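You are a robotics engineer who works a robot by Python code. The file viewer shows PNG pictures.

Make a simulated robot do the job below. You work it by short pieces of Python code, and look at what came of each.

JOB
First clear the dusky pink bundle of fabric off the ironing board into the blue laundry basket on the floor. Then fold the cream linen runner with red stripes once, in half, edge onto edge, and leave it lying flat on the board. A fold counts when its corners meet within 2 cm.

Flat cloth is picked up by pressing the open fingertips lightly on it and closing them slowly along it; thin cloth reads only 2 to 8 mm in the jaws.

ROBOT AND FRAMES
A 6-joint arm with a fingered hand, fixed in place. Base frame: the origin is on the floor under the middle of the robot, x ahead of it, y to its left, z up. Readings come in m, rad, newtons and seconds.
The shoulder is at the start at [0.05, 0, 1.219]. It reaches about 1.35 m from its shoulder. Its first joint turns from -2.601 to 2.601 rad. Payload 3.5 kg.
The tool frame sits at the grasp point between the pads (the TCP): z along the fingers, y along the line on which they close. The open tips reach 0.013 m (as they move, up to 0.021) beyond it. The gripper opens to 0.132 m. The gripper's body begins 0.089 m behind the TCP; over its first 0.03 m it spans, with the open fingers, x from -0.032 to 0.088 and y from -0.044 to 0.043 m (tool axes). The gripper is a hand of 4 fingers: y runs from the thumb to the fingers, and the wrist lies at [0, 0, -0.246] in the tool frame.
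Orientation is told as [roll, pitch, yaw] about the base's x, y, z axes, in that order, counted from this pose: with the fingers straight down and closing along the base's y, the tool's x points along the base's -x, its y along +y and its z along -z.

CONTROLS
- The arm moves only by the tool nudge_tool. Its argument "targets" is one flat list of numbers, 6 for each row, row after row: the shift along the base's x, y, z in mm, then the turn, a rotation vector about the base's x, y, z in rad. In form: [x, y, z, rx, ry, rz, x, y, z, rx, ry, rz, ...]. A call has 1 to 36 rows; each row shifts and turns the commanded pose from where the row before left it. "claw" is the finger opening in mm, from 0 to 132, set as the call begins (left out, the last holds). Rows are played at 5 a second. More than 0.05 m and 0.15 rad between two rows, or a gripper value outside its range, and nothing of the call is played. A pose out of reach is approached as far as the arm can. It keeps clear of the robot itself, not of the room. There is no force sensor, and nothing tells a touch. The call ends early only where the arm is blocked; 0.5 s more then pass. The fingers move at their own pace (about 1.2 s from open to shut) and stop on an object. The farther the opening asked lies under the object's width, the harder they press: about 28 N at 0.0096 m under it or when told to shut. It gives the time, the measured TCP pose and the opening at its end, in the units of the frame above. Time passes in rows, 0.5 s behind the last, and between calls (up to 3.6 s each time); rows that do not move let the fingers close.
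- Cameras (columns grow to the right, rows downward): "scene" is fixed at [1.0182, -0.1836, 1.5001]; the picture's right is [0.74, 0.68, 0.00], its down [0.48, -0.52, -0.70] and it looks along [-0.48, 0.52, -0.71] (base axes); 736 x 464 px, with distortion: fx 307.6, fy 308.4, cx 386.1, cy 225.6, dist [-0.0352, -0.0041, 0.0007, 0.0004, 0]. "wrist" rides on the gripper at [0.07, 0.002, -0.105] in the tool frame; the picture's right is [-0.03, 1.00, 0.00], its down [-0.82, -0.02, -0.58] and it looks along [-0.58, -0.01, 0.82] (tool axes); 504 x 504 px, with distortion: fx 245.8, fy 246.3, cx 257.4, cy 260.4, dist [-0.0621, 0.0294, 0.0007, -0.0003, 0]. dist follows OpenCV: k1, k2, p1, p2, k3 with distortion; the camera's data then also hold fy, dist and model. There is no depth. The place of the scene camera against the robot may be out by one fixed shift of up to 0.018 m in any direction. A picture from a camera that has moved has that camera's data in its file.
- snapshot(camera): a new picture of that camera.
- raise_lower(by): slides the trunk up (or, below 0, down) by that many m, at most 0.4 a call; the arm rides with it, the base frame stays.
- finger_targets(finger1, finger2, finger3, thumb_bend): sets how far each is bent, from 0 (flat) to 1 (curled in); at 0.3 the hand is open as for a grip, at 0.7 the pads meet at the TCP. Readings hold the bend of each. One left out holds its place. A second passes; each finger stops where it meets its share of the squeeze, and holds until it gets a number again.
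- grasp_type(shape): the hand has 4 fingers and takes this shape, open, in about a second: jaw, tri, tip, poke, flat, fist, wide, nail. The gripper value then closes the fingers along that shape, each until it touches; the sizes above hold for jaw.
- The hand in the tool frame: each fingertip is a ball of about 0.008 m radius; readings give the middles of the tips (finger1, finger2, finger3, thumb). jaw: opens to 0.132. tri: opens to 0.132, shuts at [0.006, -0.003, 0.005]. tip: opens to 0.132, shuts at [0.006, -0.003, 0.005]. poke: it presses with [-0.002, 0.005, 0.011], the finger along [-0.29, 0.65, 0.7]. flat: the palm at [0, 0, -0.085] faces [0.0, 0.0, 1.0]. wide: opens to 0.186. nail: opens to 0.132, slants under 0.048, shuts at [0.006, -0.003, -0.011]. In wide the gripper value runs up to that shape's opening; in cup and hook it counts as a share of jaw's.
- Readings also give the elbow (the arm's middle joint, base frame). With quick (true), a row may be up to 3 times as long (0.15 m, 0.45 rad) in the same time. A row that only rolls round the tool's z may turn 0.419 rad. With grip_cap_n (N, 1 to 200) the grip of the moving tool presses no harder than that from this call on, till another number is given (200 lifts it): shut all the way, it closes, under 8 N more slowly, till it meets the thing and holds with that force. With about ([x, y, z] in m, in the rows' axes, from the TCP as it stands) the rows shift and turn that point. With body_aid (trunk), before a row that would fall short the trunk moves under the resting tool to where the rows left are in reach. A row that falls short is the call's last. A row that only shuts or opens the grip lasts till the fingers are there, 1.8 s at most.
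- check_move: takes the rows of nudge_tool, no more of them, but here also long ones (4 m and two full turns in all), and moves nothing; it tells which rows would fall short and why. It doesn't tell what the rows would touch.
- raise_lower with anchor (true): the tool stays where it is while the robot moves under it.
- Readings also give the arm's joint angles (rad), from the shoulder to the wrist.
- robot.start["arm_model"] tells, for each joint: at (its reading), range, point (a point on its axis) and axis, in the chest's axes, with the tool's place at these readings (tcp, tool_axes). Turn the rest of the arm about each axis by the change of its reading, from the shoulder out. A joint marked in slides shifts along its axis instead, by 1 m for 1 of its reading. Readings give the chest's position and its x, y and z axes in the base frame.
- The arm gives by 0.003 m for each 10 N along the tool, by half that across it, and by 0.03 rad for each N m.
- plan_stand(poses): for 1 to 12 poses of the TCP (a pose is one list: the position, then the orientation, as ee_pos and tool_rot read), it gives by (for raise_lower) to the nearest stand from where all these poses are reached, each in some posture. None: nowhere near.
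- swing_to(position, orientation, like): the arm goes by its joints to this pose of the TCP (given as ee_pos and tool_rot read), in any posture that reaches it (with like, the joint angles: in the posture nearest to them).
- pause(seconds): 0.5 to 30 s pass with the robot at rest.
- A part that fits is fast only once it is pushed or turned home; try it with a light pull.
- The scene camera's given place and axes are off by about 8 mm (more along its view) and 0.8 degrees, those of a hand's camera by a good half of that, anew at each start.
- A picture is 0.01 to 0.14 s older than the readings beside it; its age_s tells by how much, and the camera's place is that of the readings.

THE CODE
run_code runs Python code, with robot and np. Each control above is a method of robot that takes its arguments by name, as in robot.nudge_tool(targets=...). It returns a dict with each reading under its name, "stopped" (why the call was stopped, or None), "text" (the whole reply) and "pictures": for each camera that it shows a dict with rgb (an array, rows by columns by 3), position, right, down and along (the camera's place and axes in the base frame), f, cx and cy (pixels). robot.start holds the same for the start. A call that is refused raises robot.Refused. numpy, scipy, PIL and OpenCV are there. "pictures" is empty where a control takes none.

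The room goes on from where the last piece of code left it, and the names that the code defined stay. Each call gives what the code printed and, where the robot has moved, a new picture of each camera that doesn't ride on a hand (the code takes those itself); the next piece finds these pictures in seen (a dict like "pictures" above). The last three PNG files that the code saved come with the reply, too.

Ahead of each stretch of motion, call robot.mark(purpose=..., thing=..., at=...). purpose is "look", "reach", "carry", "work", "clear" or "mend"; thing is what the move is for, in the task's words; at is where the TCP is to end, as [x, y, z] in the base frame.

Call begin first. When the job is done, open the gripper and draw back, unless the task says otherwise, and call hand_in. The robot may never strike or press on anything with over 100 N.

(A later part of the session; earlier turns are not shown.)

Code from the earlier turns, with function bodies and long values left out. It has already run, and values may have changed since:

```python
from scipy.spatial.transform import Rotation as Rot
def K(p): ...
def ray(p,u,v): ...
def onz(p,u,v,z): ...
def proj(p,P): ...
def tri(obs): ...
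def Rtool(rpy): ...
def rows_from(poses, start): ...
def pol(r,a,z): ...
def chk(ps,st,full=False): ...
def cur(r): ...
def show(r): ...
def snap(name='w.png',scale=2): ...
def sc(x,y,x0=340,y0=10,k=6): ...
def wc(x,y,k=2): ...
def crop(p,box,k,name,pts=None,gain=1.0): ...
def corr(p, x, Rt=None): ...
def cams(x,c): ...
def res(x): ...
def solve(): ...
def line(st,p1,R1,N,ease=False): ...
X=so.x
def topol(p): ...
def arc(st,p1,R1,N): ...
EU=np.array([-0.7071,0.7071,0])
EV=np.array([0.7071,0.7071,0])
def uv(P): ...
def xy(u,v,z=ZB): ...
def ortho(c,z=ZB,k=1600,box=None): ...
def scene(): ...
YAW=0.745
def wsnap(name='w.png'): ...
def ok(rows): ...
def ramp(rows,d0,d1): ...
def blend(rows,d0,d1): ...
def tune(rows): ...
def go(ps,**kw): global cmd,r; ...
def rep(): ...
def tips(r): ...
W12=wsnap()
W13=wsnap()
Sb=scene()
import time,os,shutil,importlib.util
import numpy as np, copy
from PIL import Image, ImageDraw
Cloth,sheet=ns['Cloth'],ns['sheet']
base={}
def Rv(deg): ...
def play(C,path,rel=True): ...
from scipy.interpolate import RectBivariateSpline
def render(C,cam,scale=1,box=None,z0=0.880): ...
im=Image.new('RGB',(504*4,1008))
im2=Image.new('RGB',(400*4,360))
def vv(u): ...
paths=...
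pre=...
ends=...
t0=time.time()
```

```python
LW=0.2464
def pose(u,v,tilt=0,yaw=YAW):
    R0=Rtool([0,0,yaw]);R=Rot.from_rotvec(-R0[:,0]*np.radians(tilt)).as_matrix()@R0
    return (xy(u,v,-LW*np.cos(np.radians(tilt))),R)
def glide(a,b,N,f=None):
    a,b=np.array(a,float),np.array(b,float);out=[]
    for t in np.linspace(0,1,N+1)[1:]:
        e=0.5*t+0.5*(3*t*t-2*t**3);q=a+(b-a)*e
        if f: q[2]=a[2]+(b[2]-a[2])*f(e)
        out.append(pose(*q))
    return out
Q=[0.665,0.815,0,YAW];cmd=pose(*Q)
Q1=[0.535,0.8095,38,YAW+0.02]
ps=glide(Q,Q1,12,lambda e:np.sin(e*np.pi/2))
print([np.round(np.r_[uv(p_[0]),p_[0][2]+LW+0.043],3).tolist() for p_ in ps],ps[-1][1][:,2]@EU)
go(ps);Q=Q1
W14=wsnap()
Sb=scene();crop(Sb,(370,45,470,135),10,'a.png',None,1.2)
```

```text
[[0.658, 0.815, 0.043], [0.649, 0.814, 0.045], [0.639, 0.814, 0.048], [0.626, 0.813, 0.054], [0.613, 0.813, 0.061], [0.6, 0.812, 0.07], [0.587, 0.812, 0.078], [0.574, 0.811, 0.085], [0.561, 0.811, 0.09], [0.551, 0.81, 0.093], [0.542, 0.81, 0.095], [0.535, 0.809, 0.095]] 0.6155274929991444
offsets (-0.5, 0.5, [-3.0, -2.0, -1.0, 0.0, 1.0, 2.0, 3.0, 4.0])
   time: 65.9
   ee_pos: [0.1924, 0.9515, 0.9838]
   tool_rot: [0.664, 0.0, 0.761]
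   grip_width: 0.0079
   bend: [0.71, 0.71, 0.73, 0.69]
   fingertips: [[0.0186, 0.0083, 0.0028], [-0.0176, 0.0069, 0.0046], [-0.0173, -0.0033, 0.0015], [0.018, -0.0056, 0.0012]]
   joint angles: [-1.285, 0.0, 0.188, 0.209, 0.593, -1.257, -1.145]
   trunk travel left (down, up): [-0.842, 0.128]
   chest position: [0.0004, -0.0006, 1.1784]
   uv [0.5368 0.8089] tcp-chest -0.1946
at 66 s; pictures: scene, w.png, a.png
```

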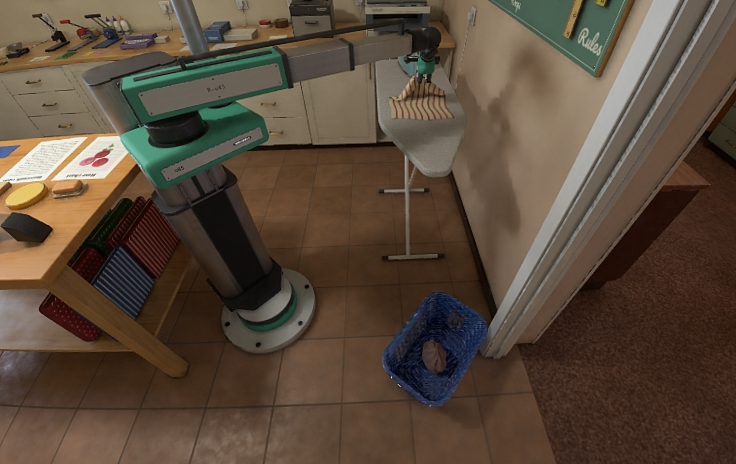

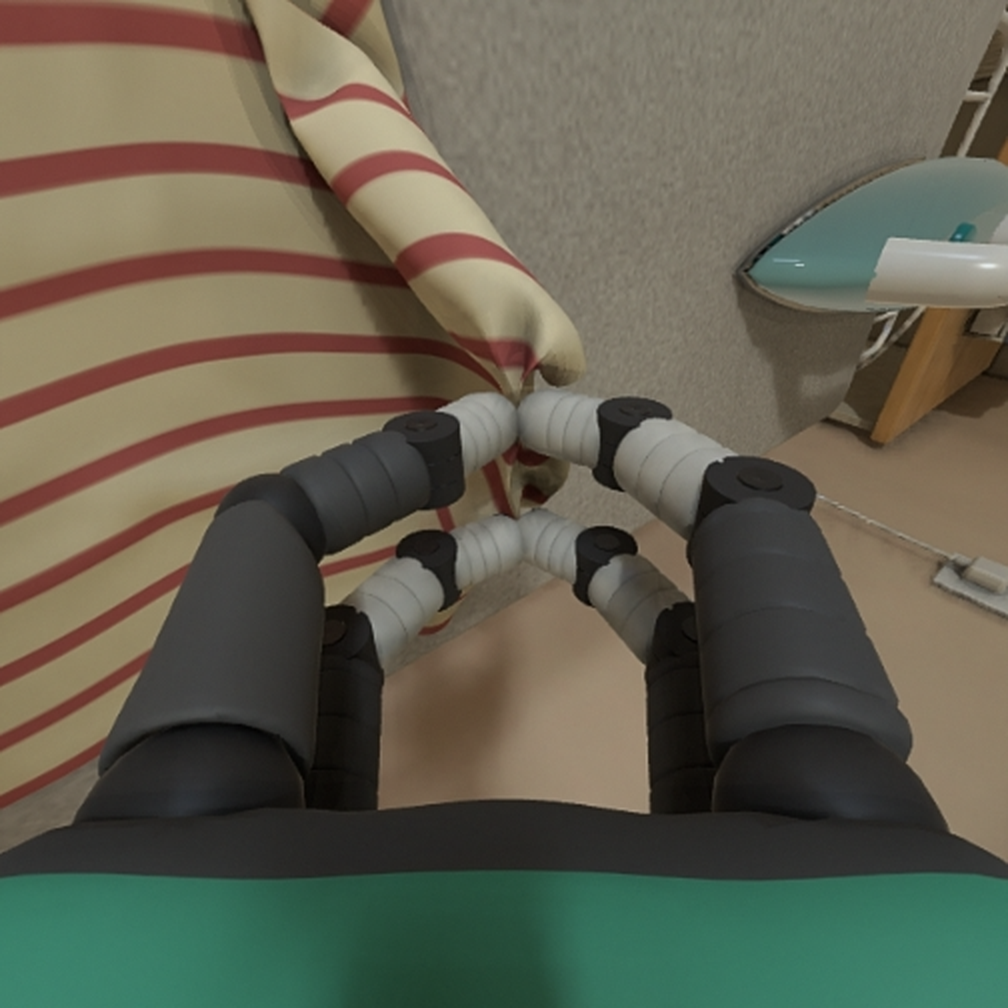

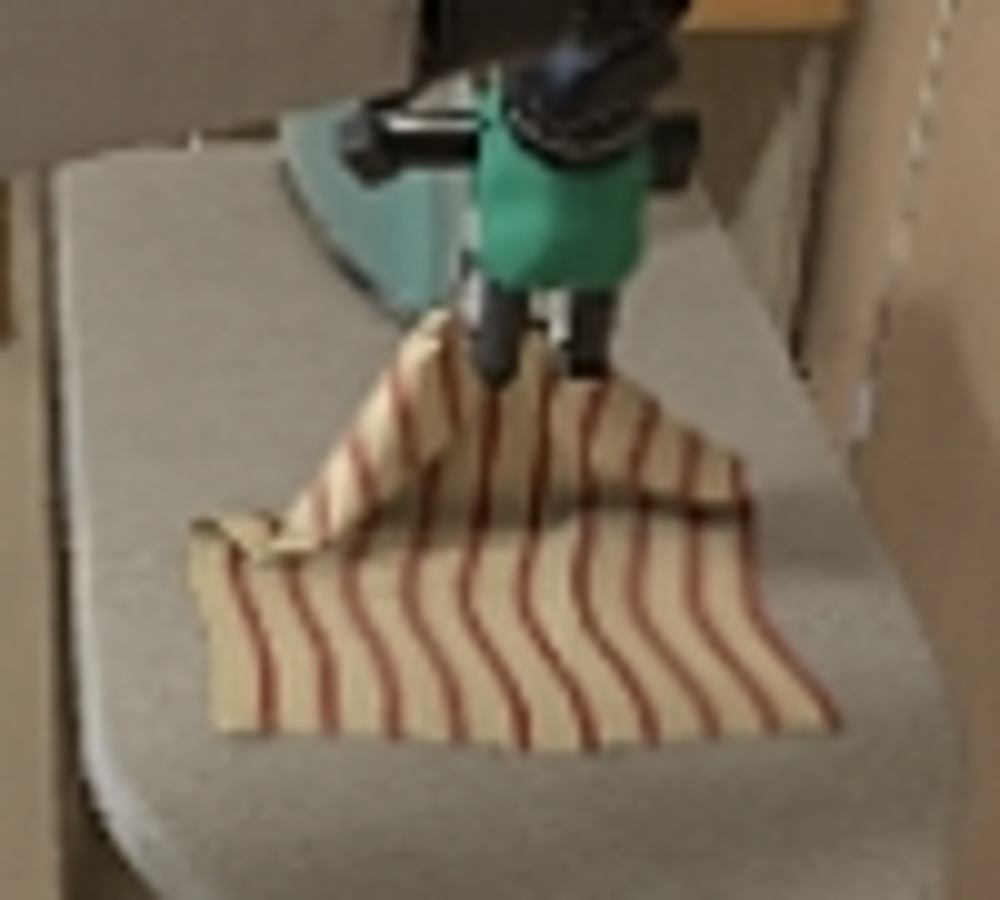

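```python
def scene(n=6):
    ps_=[robot.snapshot(camera='scene')['pictures']['scene'] for _ in range(n)]
    q=corr(ps_[0],X[:6]);q['rgb']=np.mean([a['rgb'] for a in ps_],0).round().astype('u1');return q
Sb=scene();crop(Sb,(384,68,460,126),15,'a.png',None,1.3)
crop(W14,(80,0,320,300),4,'b.png',None,1.4)
ortho(cams(X,W14)).save('c.png')
```

```text
at 66 s; pictures: a.png, b.png, c.png
```

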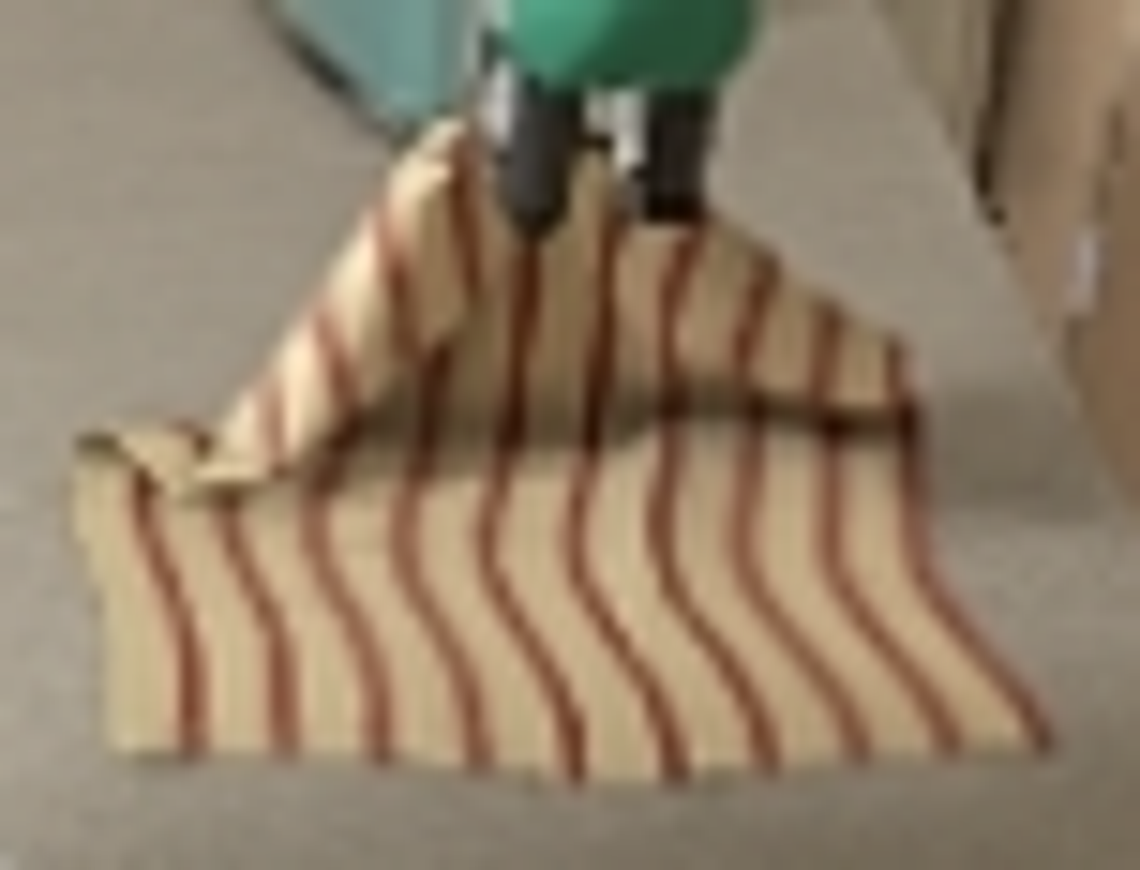

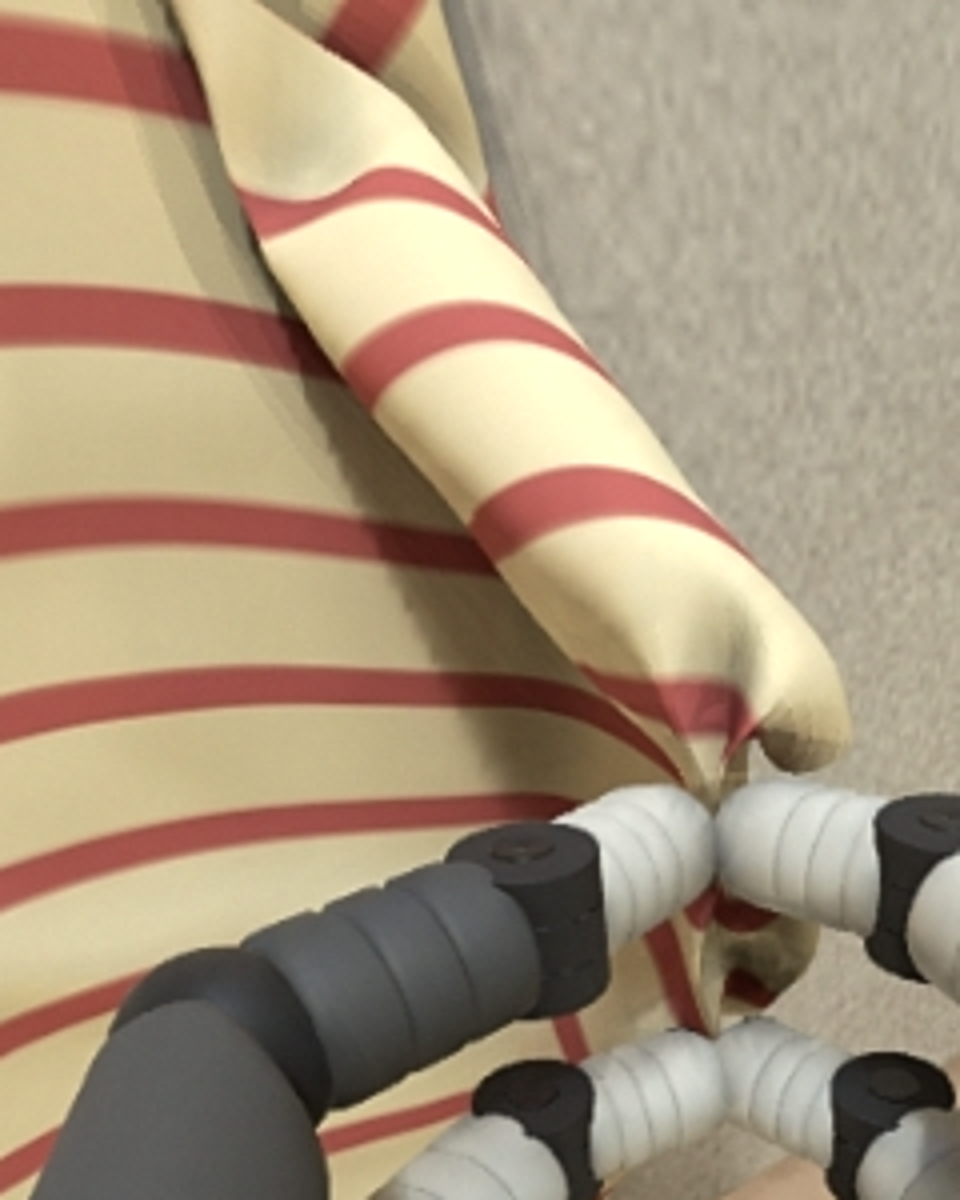

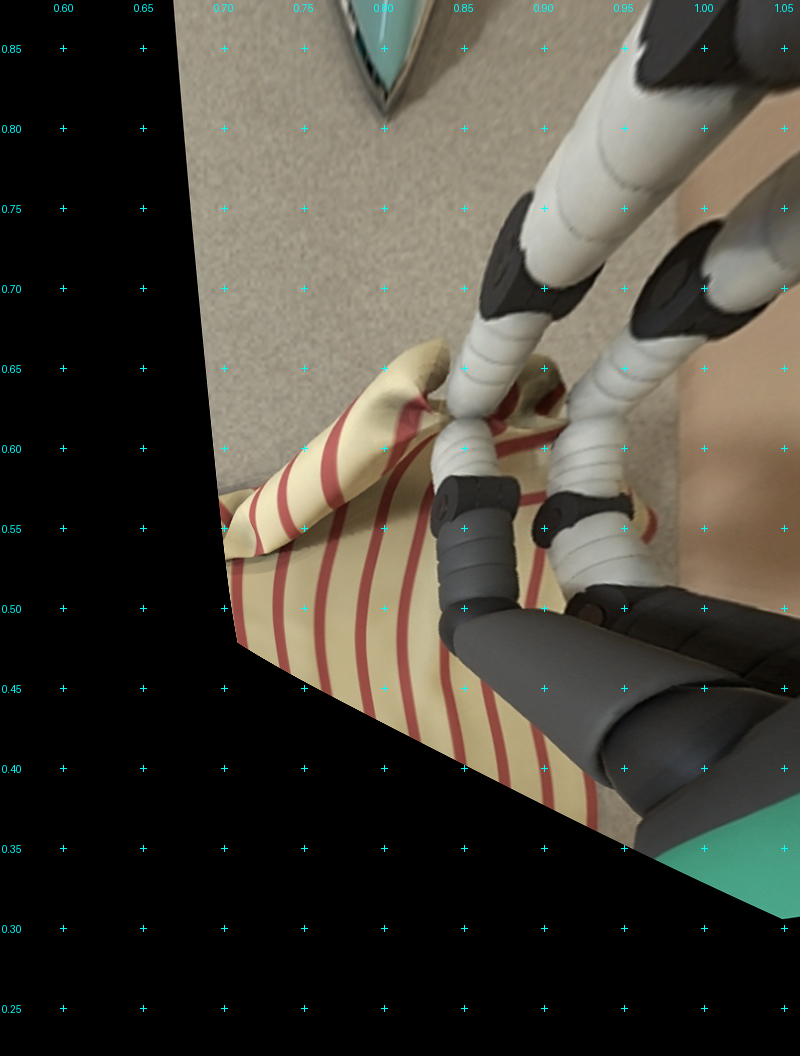

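```python
real=[(0.658,0.043,4),(0.639,0.048,14),(0.613,0.061,22),(0.587,0.078,31),(0.561,0.09,36),(0.540,0.098,38)]
def mk(c,sh,nu,nv,rr,cc,mu=0.6):
    C=Cloth(c=c,shear=sh,nu=nu,nv=nv,mu=mu);C.pinch([C.I[i,j] for i in rr for j in cc],[0.667,0.816,0.003],[1,0,0]);C.move(C.P,T=0.3)
    C.move([0.667,0.816,0.043]);C.move(C.P,T=0.3)
    for w in real: C.move([w[0],vv(w[0]),w[1]],Rv(w[2]),T=0.4)
    C.move(C.P,T=0.8);return C
cands=[(0.010,0.02,13,10,(10,12),(4,5)),(0.014,0.02,13,10,(10,12),(4,5)),(0.018,0.01,13,10,(10,12),(4,5)),(0.014,0.004,13,10,(10,12),(4,5)),(0.014,0.02,21,15,(17,20),(6,8)),(0.018,0.005,21,15,(17,20),(6,8)),(0.022,0.01,21,15,(17,20),(6,8))]
mids={}
im=Image.new('RGB',(380*4,2*(290+380)))
def put(k,a,b): im.paste(a,(380*(k%4),670*(k//4)));im.paste(b.resize((380,380)),(380*(k%4),670*(k//4)+290))
put(0,Image.fromarray(Sb['rgb']).crop((384,68,460,126)).resize((380,290),Image.BICUBIC),Image.fromarray(W14['rgb']))
for k,ca in enumerate(cands):
    C=mk(*ca);mids[k]=C;put(k+1,render(C,Sb,5,(384,68,460,126)),render(C,cams(X,W14)));print(ca,np.round(C.corners(),3).tolist())
im.save('g.png')
```

```text
(0.01, 0.02, 13, 10, (10, 12), (4, 5)) [[0.38, 0.667, -0.0], [0.378, 0.931, -0.0], [0.496, 0.734, 0.012], [0.513, 0.899, 0.014]]
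(0.014, 0.02, 13, 10, (10, 12), (4, 5)) [[0.38, 0.666, -0.0], [0.378, 0.93, -0.0], [0.496, 0.732, 0.013], [0.5, 0.884, 0.008]]
(0.018, 0.01, 13, 10, (10, 12), (4, 5)) [[0.377, 0.666, -0.0], [0.374, 0.93, 0.0], [0.494, 0.74, 0.01], [0.503, 0.887, 0.008]]
(0.014, 0.004, 13, 10, (10, 12), (4, 5)) [[0.364, 0.665, 0.0], [0.365, 0.93, 0.0], [0.58, 0.738, 0.006], [0.595, 0.837, 0.0]]
(0.014, 0.02, 21, 15, (17, 20), (6, 8)) [[0.365, 0.665, 0.0], [0.361, 0.929, 0.0], [0.585, 0.81, 0.0], [0.582, 0.815, 0.0]]
(0.018, 0.005, 21, 15, (17, 20), (6, 8)) [[0.348, 0.664, -0.0], [0.343, 0.928, 0.0], [0.585, 0.798, -0.0], [0.584, 0.824, 0.0]]
(0.022, 0.01, 21, 15, (17, 20), (6, 8)) [[0.357, 0.664, -0.0], [0.353, 0.929, 0.0], [0.585, 0.8, -0.0], [0.587, 0.838, 0.0]]
at 66 s; pictures: g.png
```

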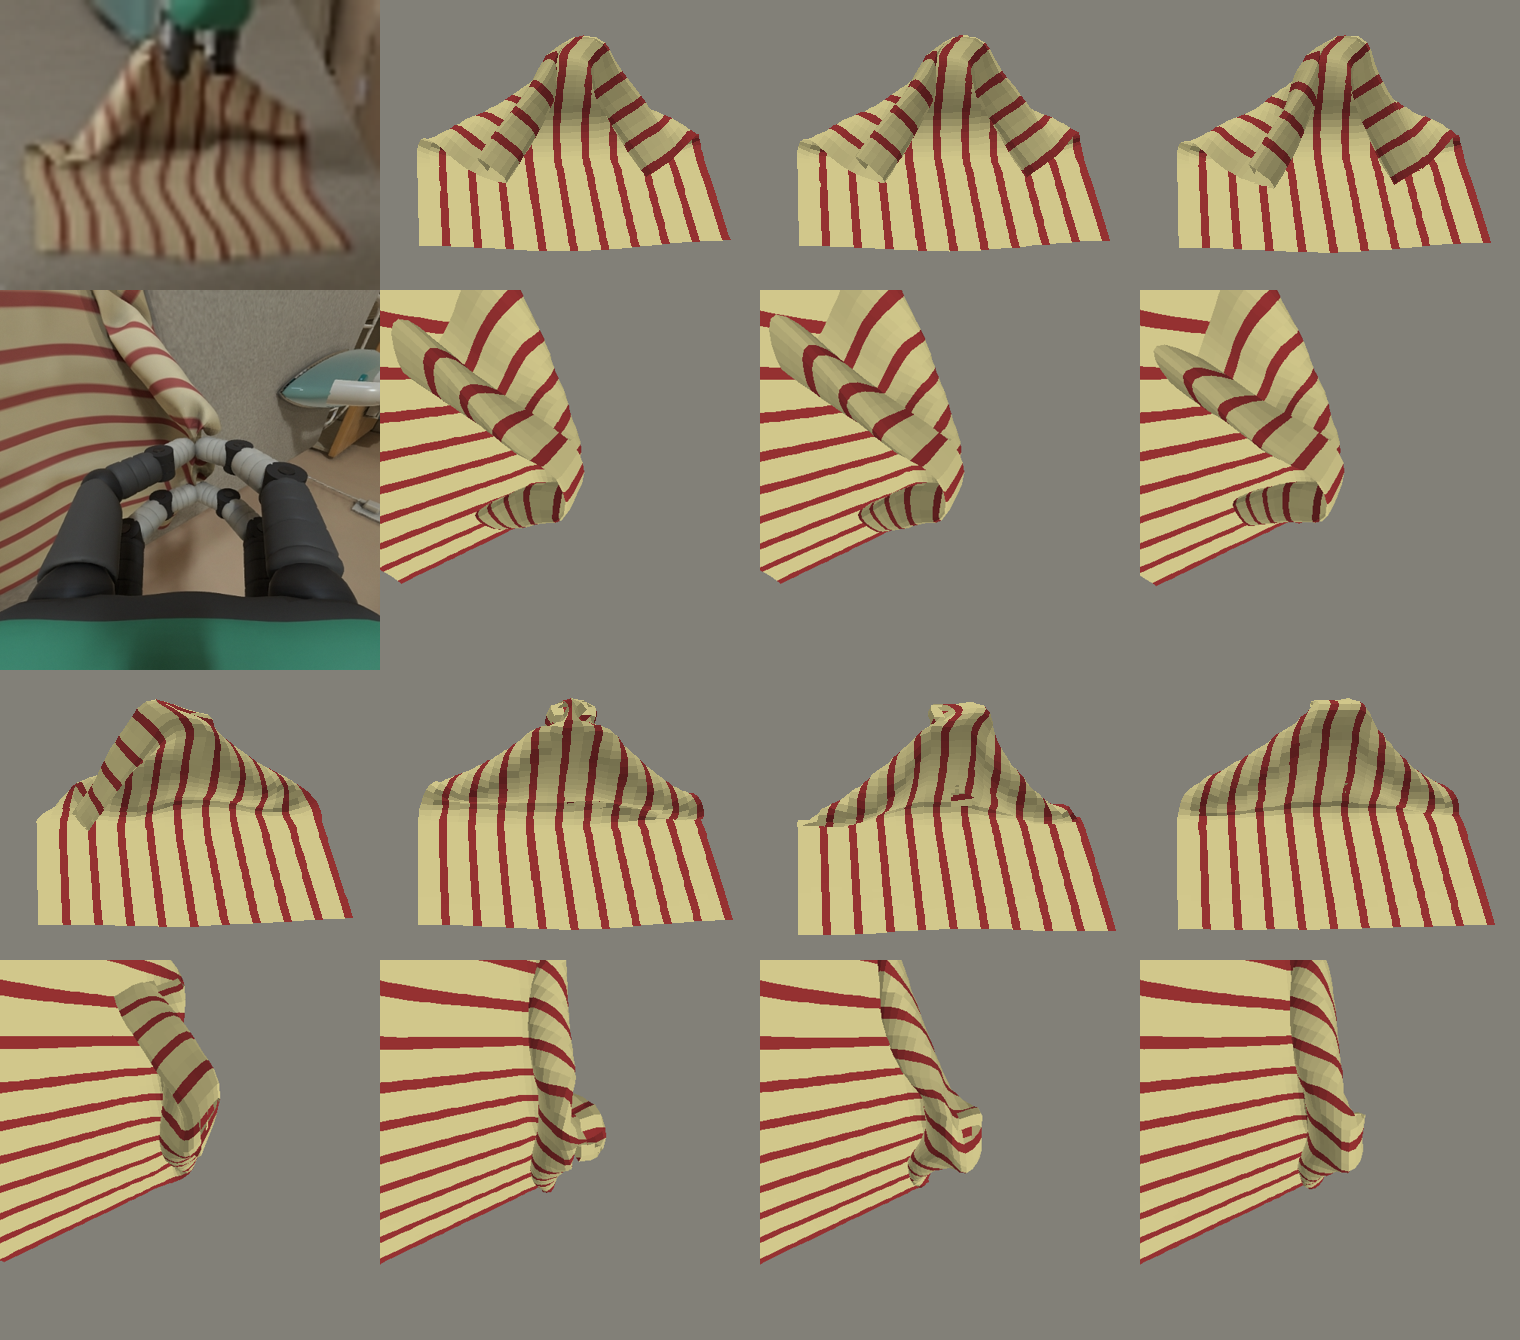

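```python
ends={'S1':[(0.47,0.10,38),(0.47,0.05,38),(0.43,0.05,38,1),(0.43,0.03,38)],
'S3':[(0.49,0.075,28),(0.43,0.045,0,1),(0.43,0.02,0)],
'S4':[(0.47,0.10,60),(0.47,0.06,60),(0.42,0.06,60,1),(0.42,0.035,60)],
'S5':[(0.42,0.10,38,1),(0.42,0.03,38)]}
rows=[]
for k in (3,4,6):
    row=[]
    for n,e in ends.items():
        C,ims=play(mids[k],e);row+=ims[-2:];print(k,n,C.err())
    rows.append(row)
sheet([r_[:4] for r_ in rows]+[r_[4:] for r_ in rows],'h.png')
```

```text
3 S1 [[142, 58, 13], [163, -87, 8]]
3 S3 [[129, 30, 13], [122, 4, 3]]
3 S4 [[137, 57, 14], [107, -7, 4]]
3 S5 [[80, 48, 25], [61, 4, 6]]
4 S1 [[109, 7, 6], [158, -55, 10]]
4 S3 [[140, 17, 6], [124, 4, 6]]
4 S4 [[150, 71, 13], [103, 1, 6]]
4 S5 [[125, 18, 6], [111, -44, 10]]
6 S1 [[109, 11, 6], [109, 12, 6]]
6 S3 [[109, 12, 6], [109, 13, 6]]
6 S4 [[109, 11, 6], [109, 12, 6]]
6 S5 [[110, 12, 6], [86, 12, 5]]
at 66 s; pictures: h.png
```

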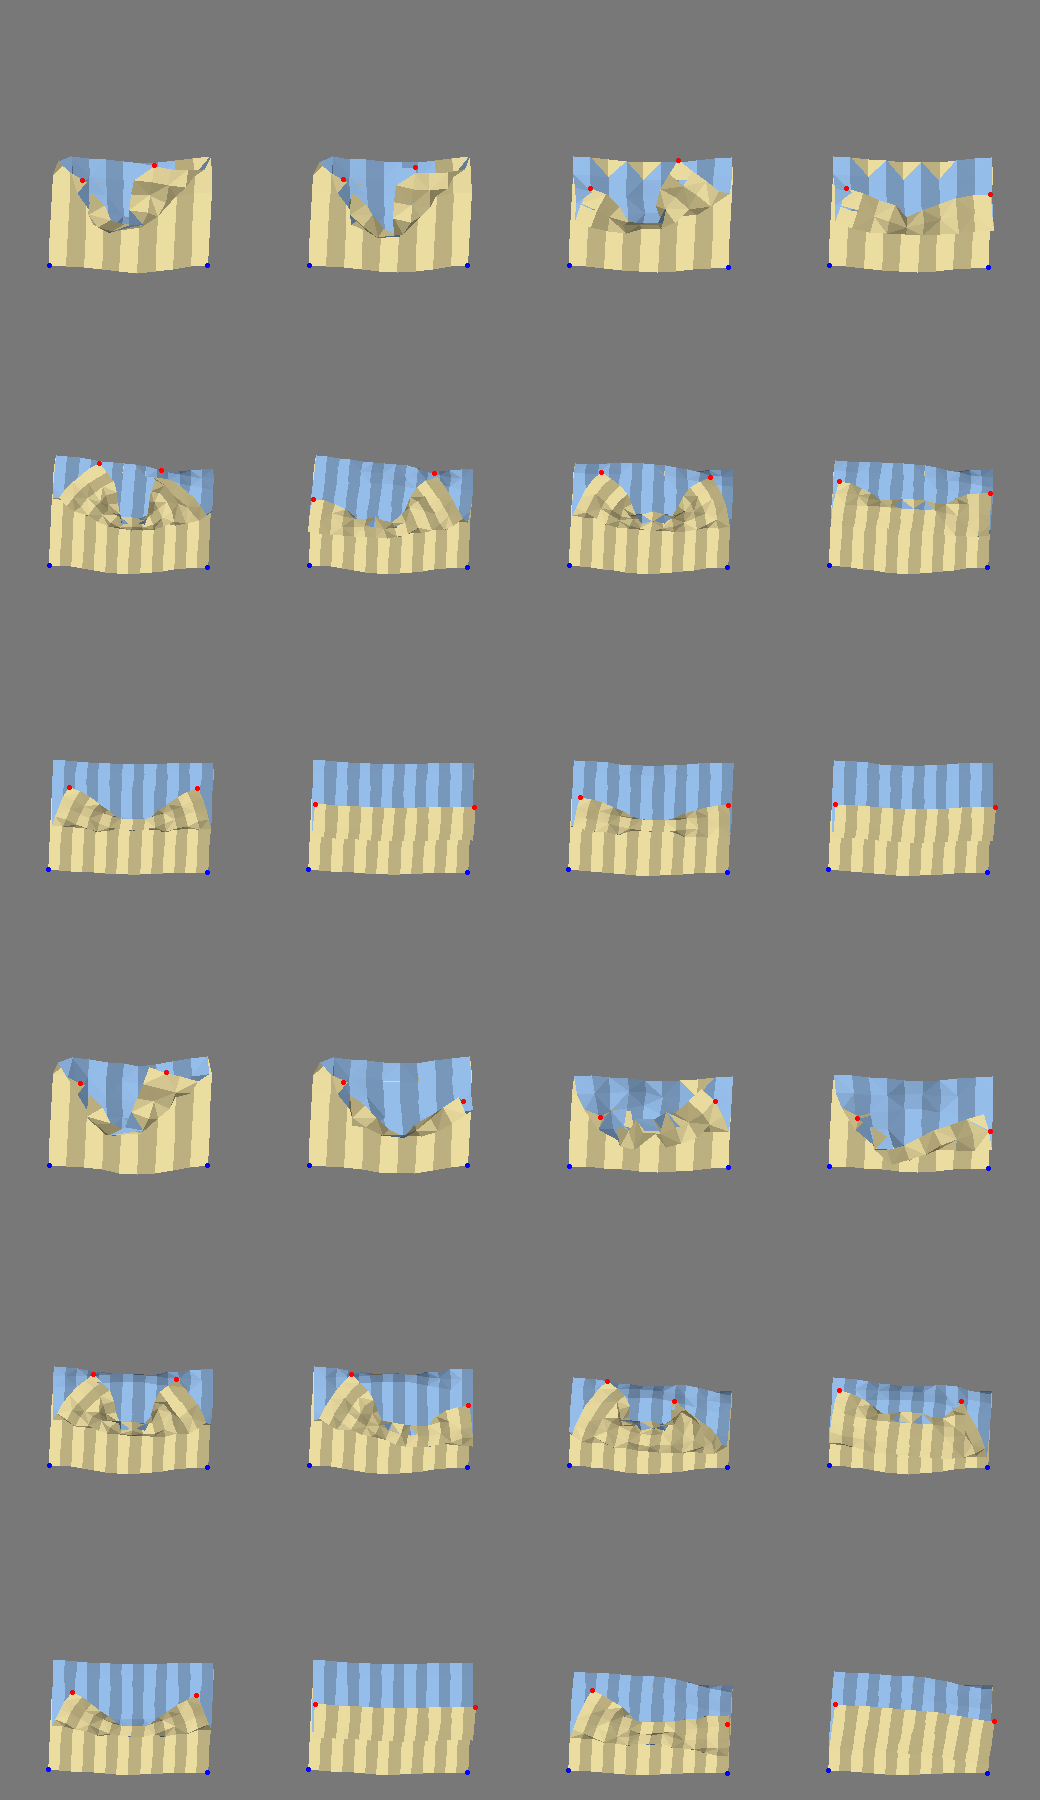

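```python
Q1=[0.435,0.805,0,YAW+0.04]
ps=glide(Q,Q1,12,lambda e:1-np.cos(e*np.pi/2))
print([np.round(np.r_[uv(p_[0]),p_[0][2]+LW+0.043],3).tolist() for p_ in ps])
go(ps);Q=Q1
W15=wsnap()
Sb=scene();crop(Sb,(384,68,460,126),15,'a.png',None,1.3)
```

```text
[[0.53, 0.809, 0.095], [0.523, 0.809, 0.093], [0.515, 0.809, 0.09], [0.505, 0.808, 0.085], [0.495, 0.808, 0.078], [0.485, 0.807, 0.07], [0.475, 0.807, 0.061], [0.465, 0.806, 0.054], [0.455, 0.806, 0.048], [0.447, 0.806, 0.045], [0.44, 0.805, 0.043], [0.435, 0.805, 0.043]]
offsets (-1.0, 0.0, [-3.0, -2.0, -1.0, 0.0, 1.0, 2.0, 3.0])
   time: 68.9
   ee_pos: [0.2616, 0.8775, 0.9315]
   tool_rot: [-0.002, 0.001, 0.779]
   grip_width: 0.007
   bend: [0.71, 0.71, 0.73, 0.69]
   fingertips: [[0.0175, 0.0082, 0.0014], [-0.0176, 0.0069, 0.0046], [-0.0173, -0.0033, 0.0015], [0.018, -0.0062, 0.0028]]
   joint angles: [-1.333, 0.0, 0.201, 0.222, 0.0, -1.573, -1.016]
   trunk travel left (down, up): [-0.842, 0.128]
   chest position: [0.0005, -0.0005, 1.1784]
   uv [0.4355 0.8055] tcp-chest -0.2469
at 69 s; pictures: scene, w.png, a.png
```

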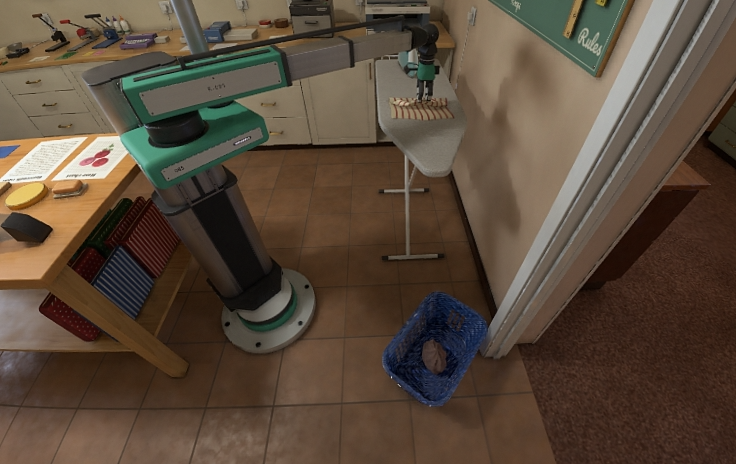

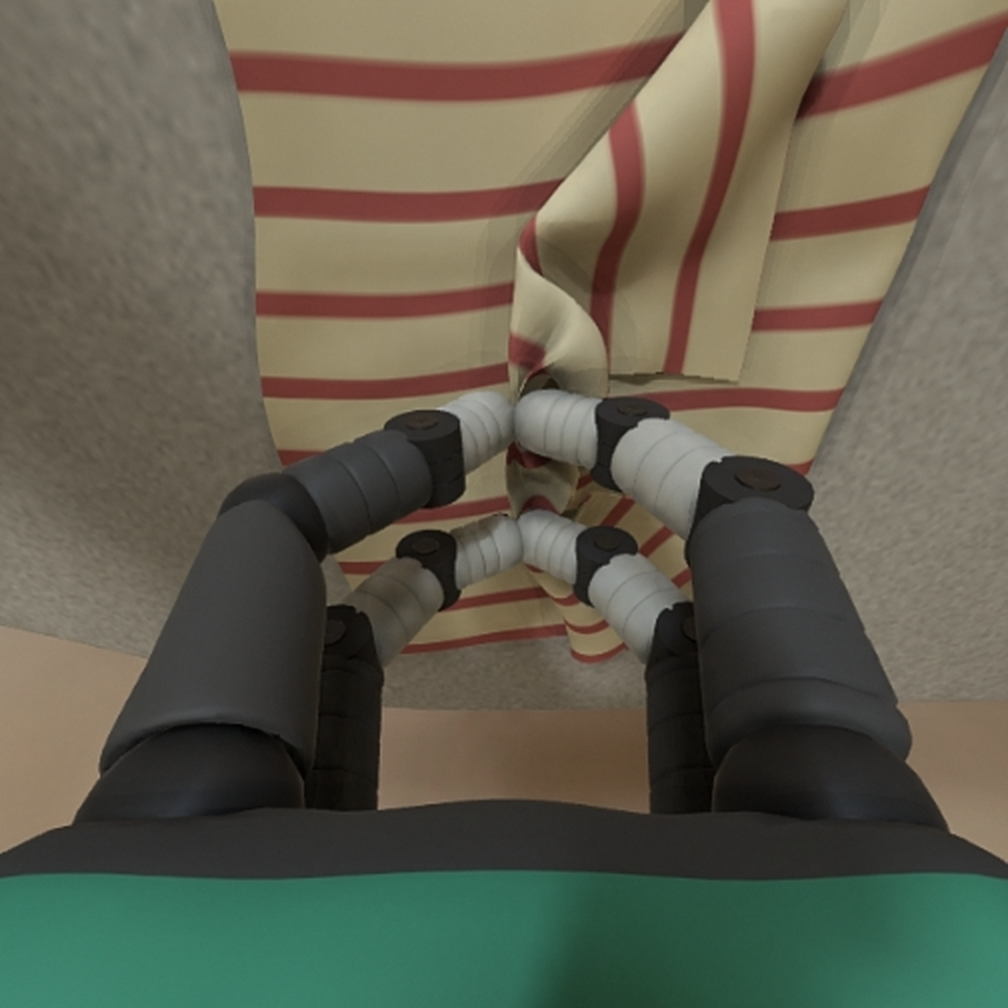

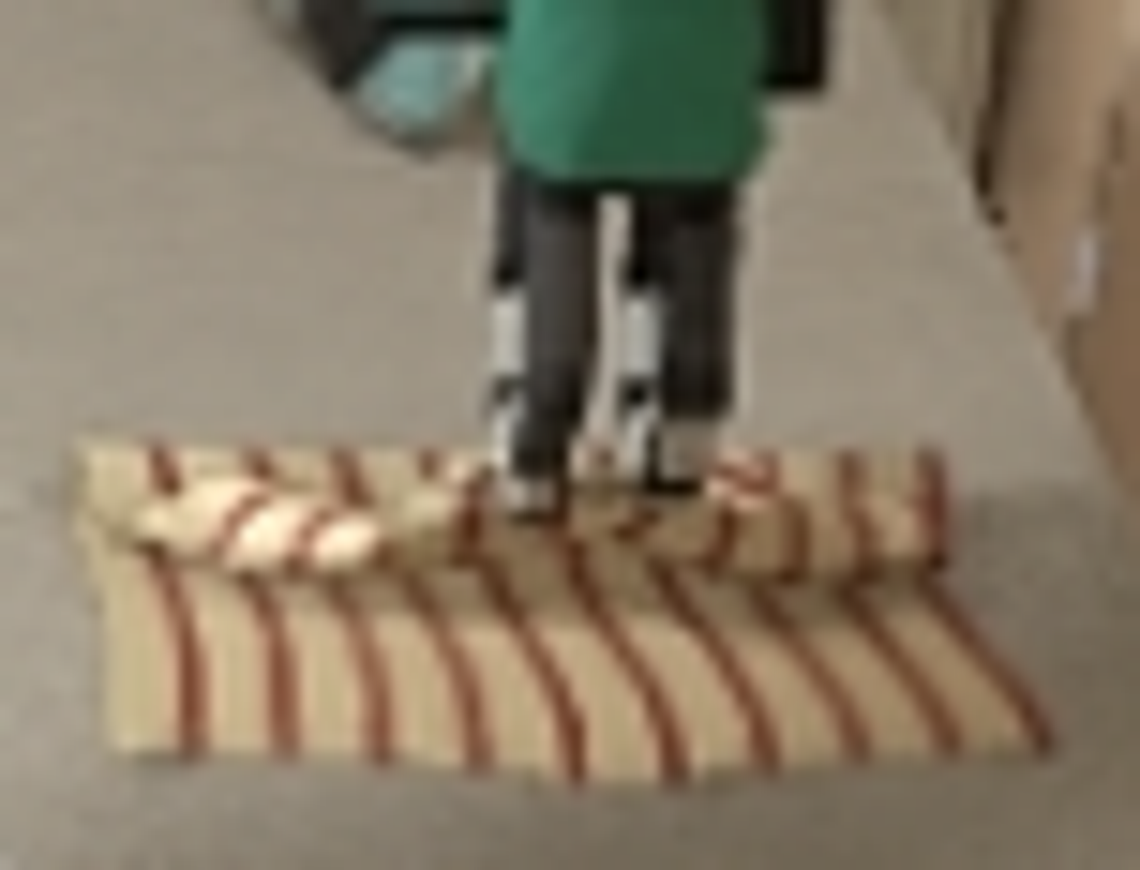

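```python
BOX=(0.30,0.64,0.62,1.0)
ortho(cams(X,W15),z=0.885,k=2600,box=BOX).save('a.png');ortho(Sb,z=0.885,k=2600,box=BOX).save('b.png')
crop(W15,(230,150,430,350),5,'c.png',None,1.4)
```

```text
at 69 s; pictures: a.png, b.png, c.png
```

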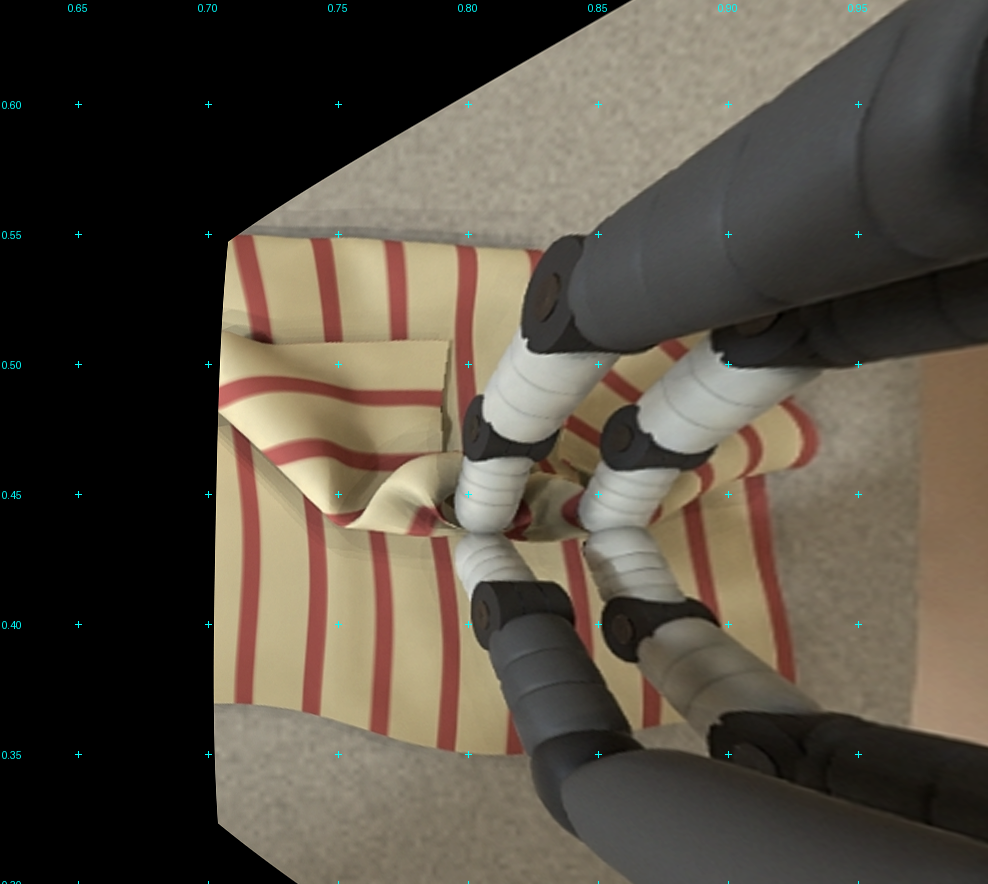

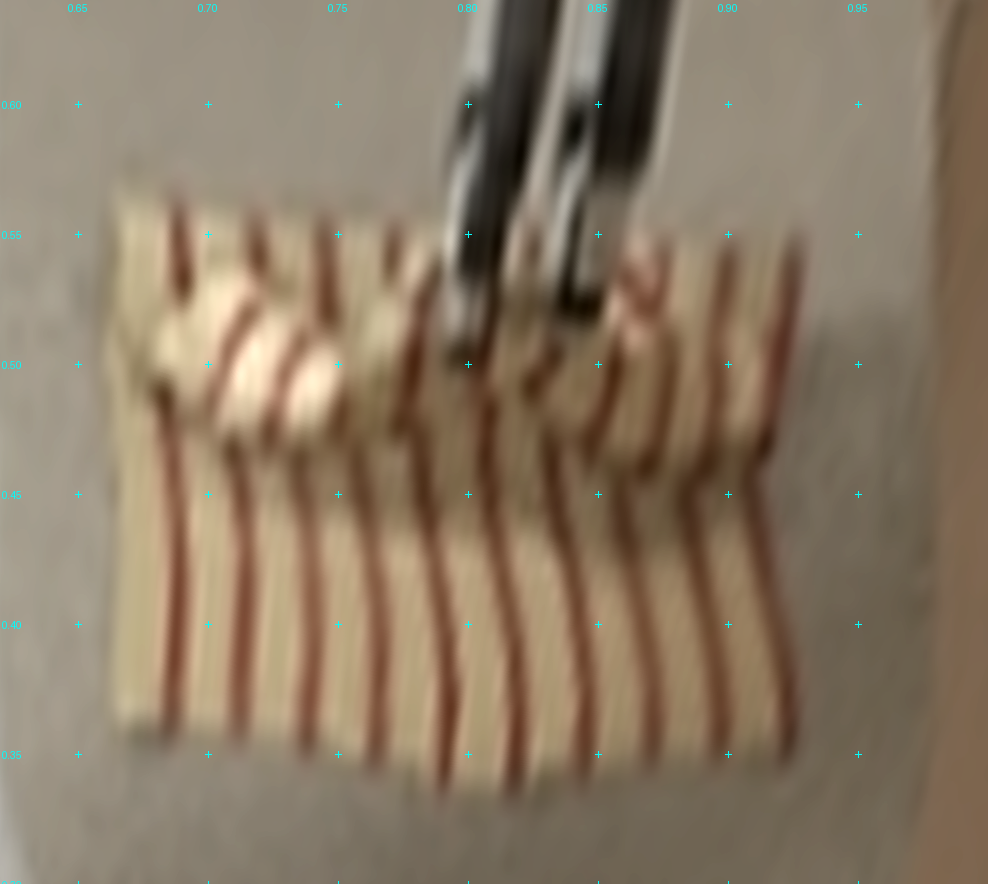

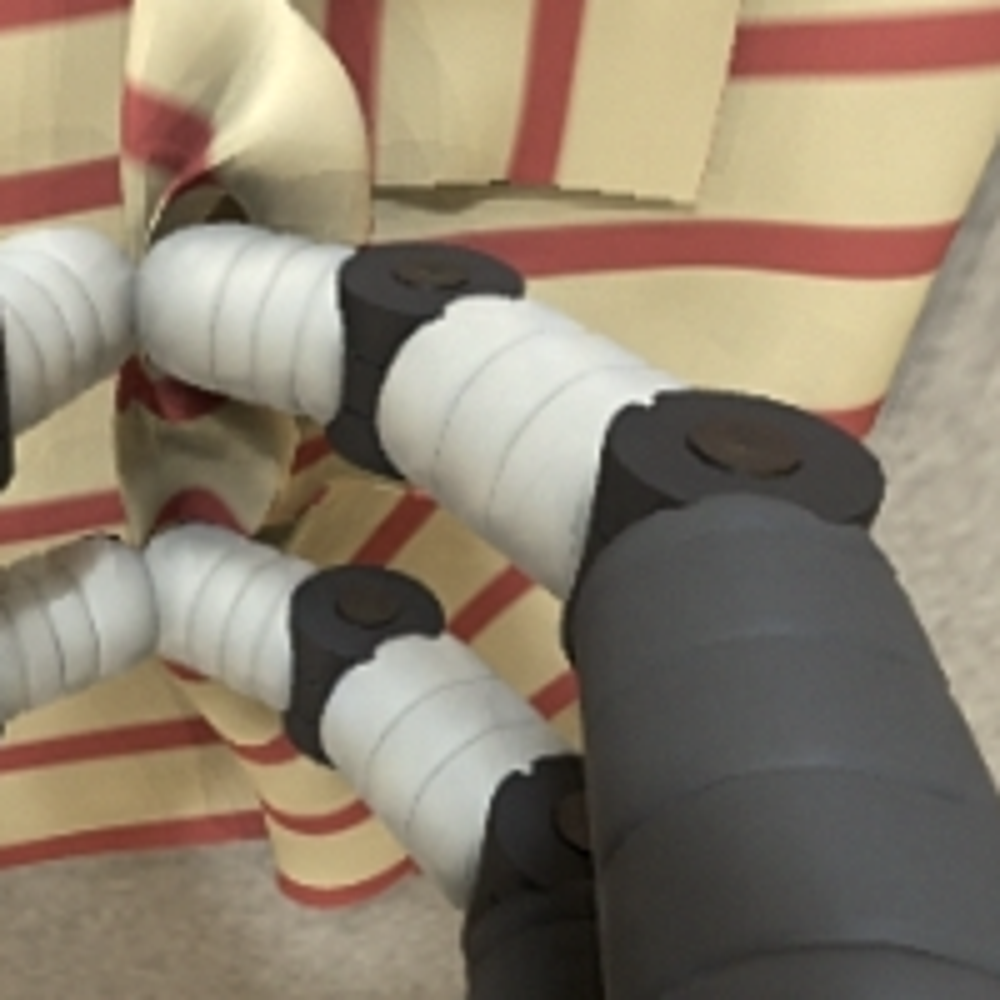

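```python
r=robot.raise_lower(by=-0.024);rep()
W16=wsnap('a.png')
robot.mark(purpose='clear',thing='cream linen runner with red stripes',at=[float(x) for x in xy(0.435,0.805,0.907)])
r=robot.nudge_tool(targets=[0]*6,claw=32);rep()
W17=wsnap()
Sb=scene();crop(Sb,(384,68,460,126),15,'b.png',None,1.3)
```

```text
time: 69.6
   ee_pos: [0.262, 0.8778, 0.9069]
   tool_rot: [0.0, 0.001, 0.779]
   grip_width: 0.0066
   bend: [0.71, 0.71, 0.73, 0.69]
   fingertips: [[0.0175, 0.0082, 0.0014], [-0.0176, 0.0069, 0.0046], [-0.0173, -0.0033, 0.0015], [0.018, -0.0062, 0.0028]]
   joint angles: [-1.333, 0.0, 0.201, 0.222, 0.0, -1.573, -1.016]
   trunk travel left (down, up): [-0.818, 0.152]
   chest position: [-0.0001, 0.0001, 1.1524]
   uv [0.4354 0.806 ] tcp-chest -0.2455
   time: 71.0
   ee_pos: [0.2622, 0.8778, 0.9078]
   tool_rot: [0.0, 0.001, 0.779]
   grip_width: 0.0318
   bend: [0.6, 0.6, 0.6, 0.6]
   fingertips: [[0.018, 0.0246, 0.0065], [-0.0179, 0.0239, 0.0052], [-0.0184, -0.0242, 0.0049], [0.0178, -0.0252, 0.0053]]
   joint angles: [-1.333, 0.0, 0.201, 0.222, 0.0, -1.573, -1.016]
   trunk travel left (down, up): [-0.818, 0.152]
   chest position: [0.0005, 0.0, 1.1537]
   uv [0.4353 0.8061] tcp-chest -0.2459
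at 71 s; pictures: scene, a.png, w.png, b.png
```

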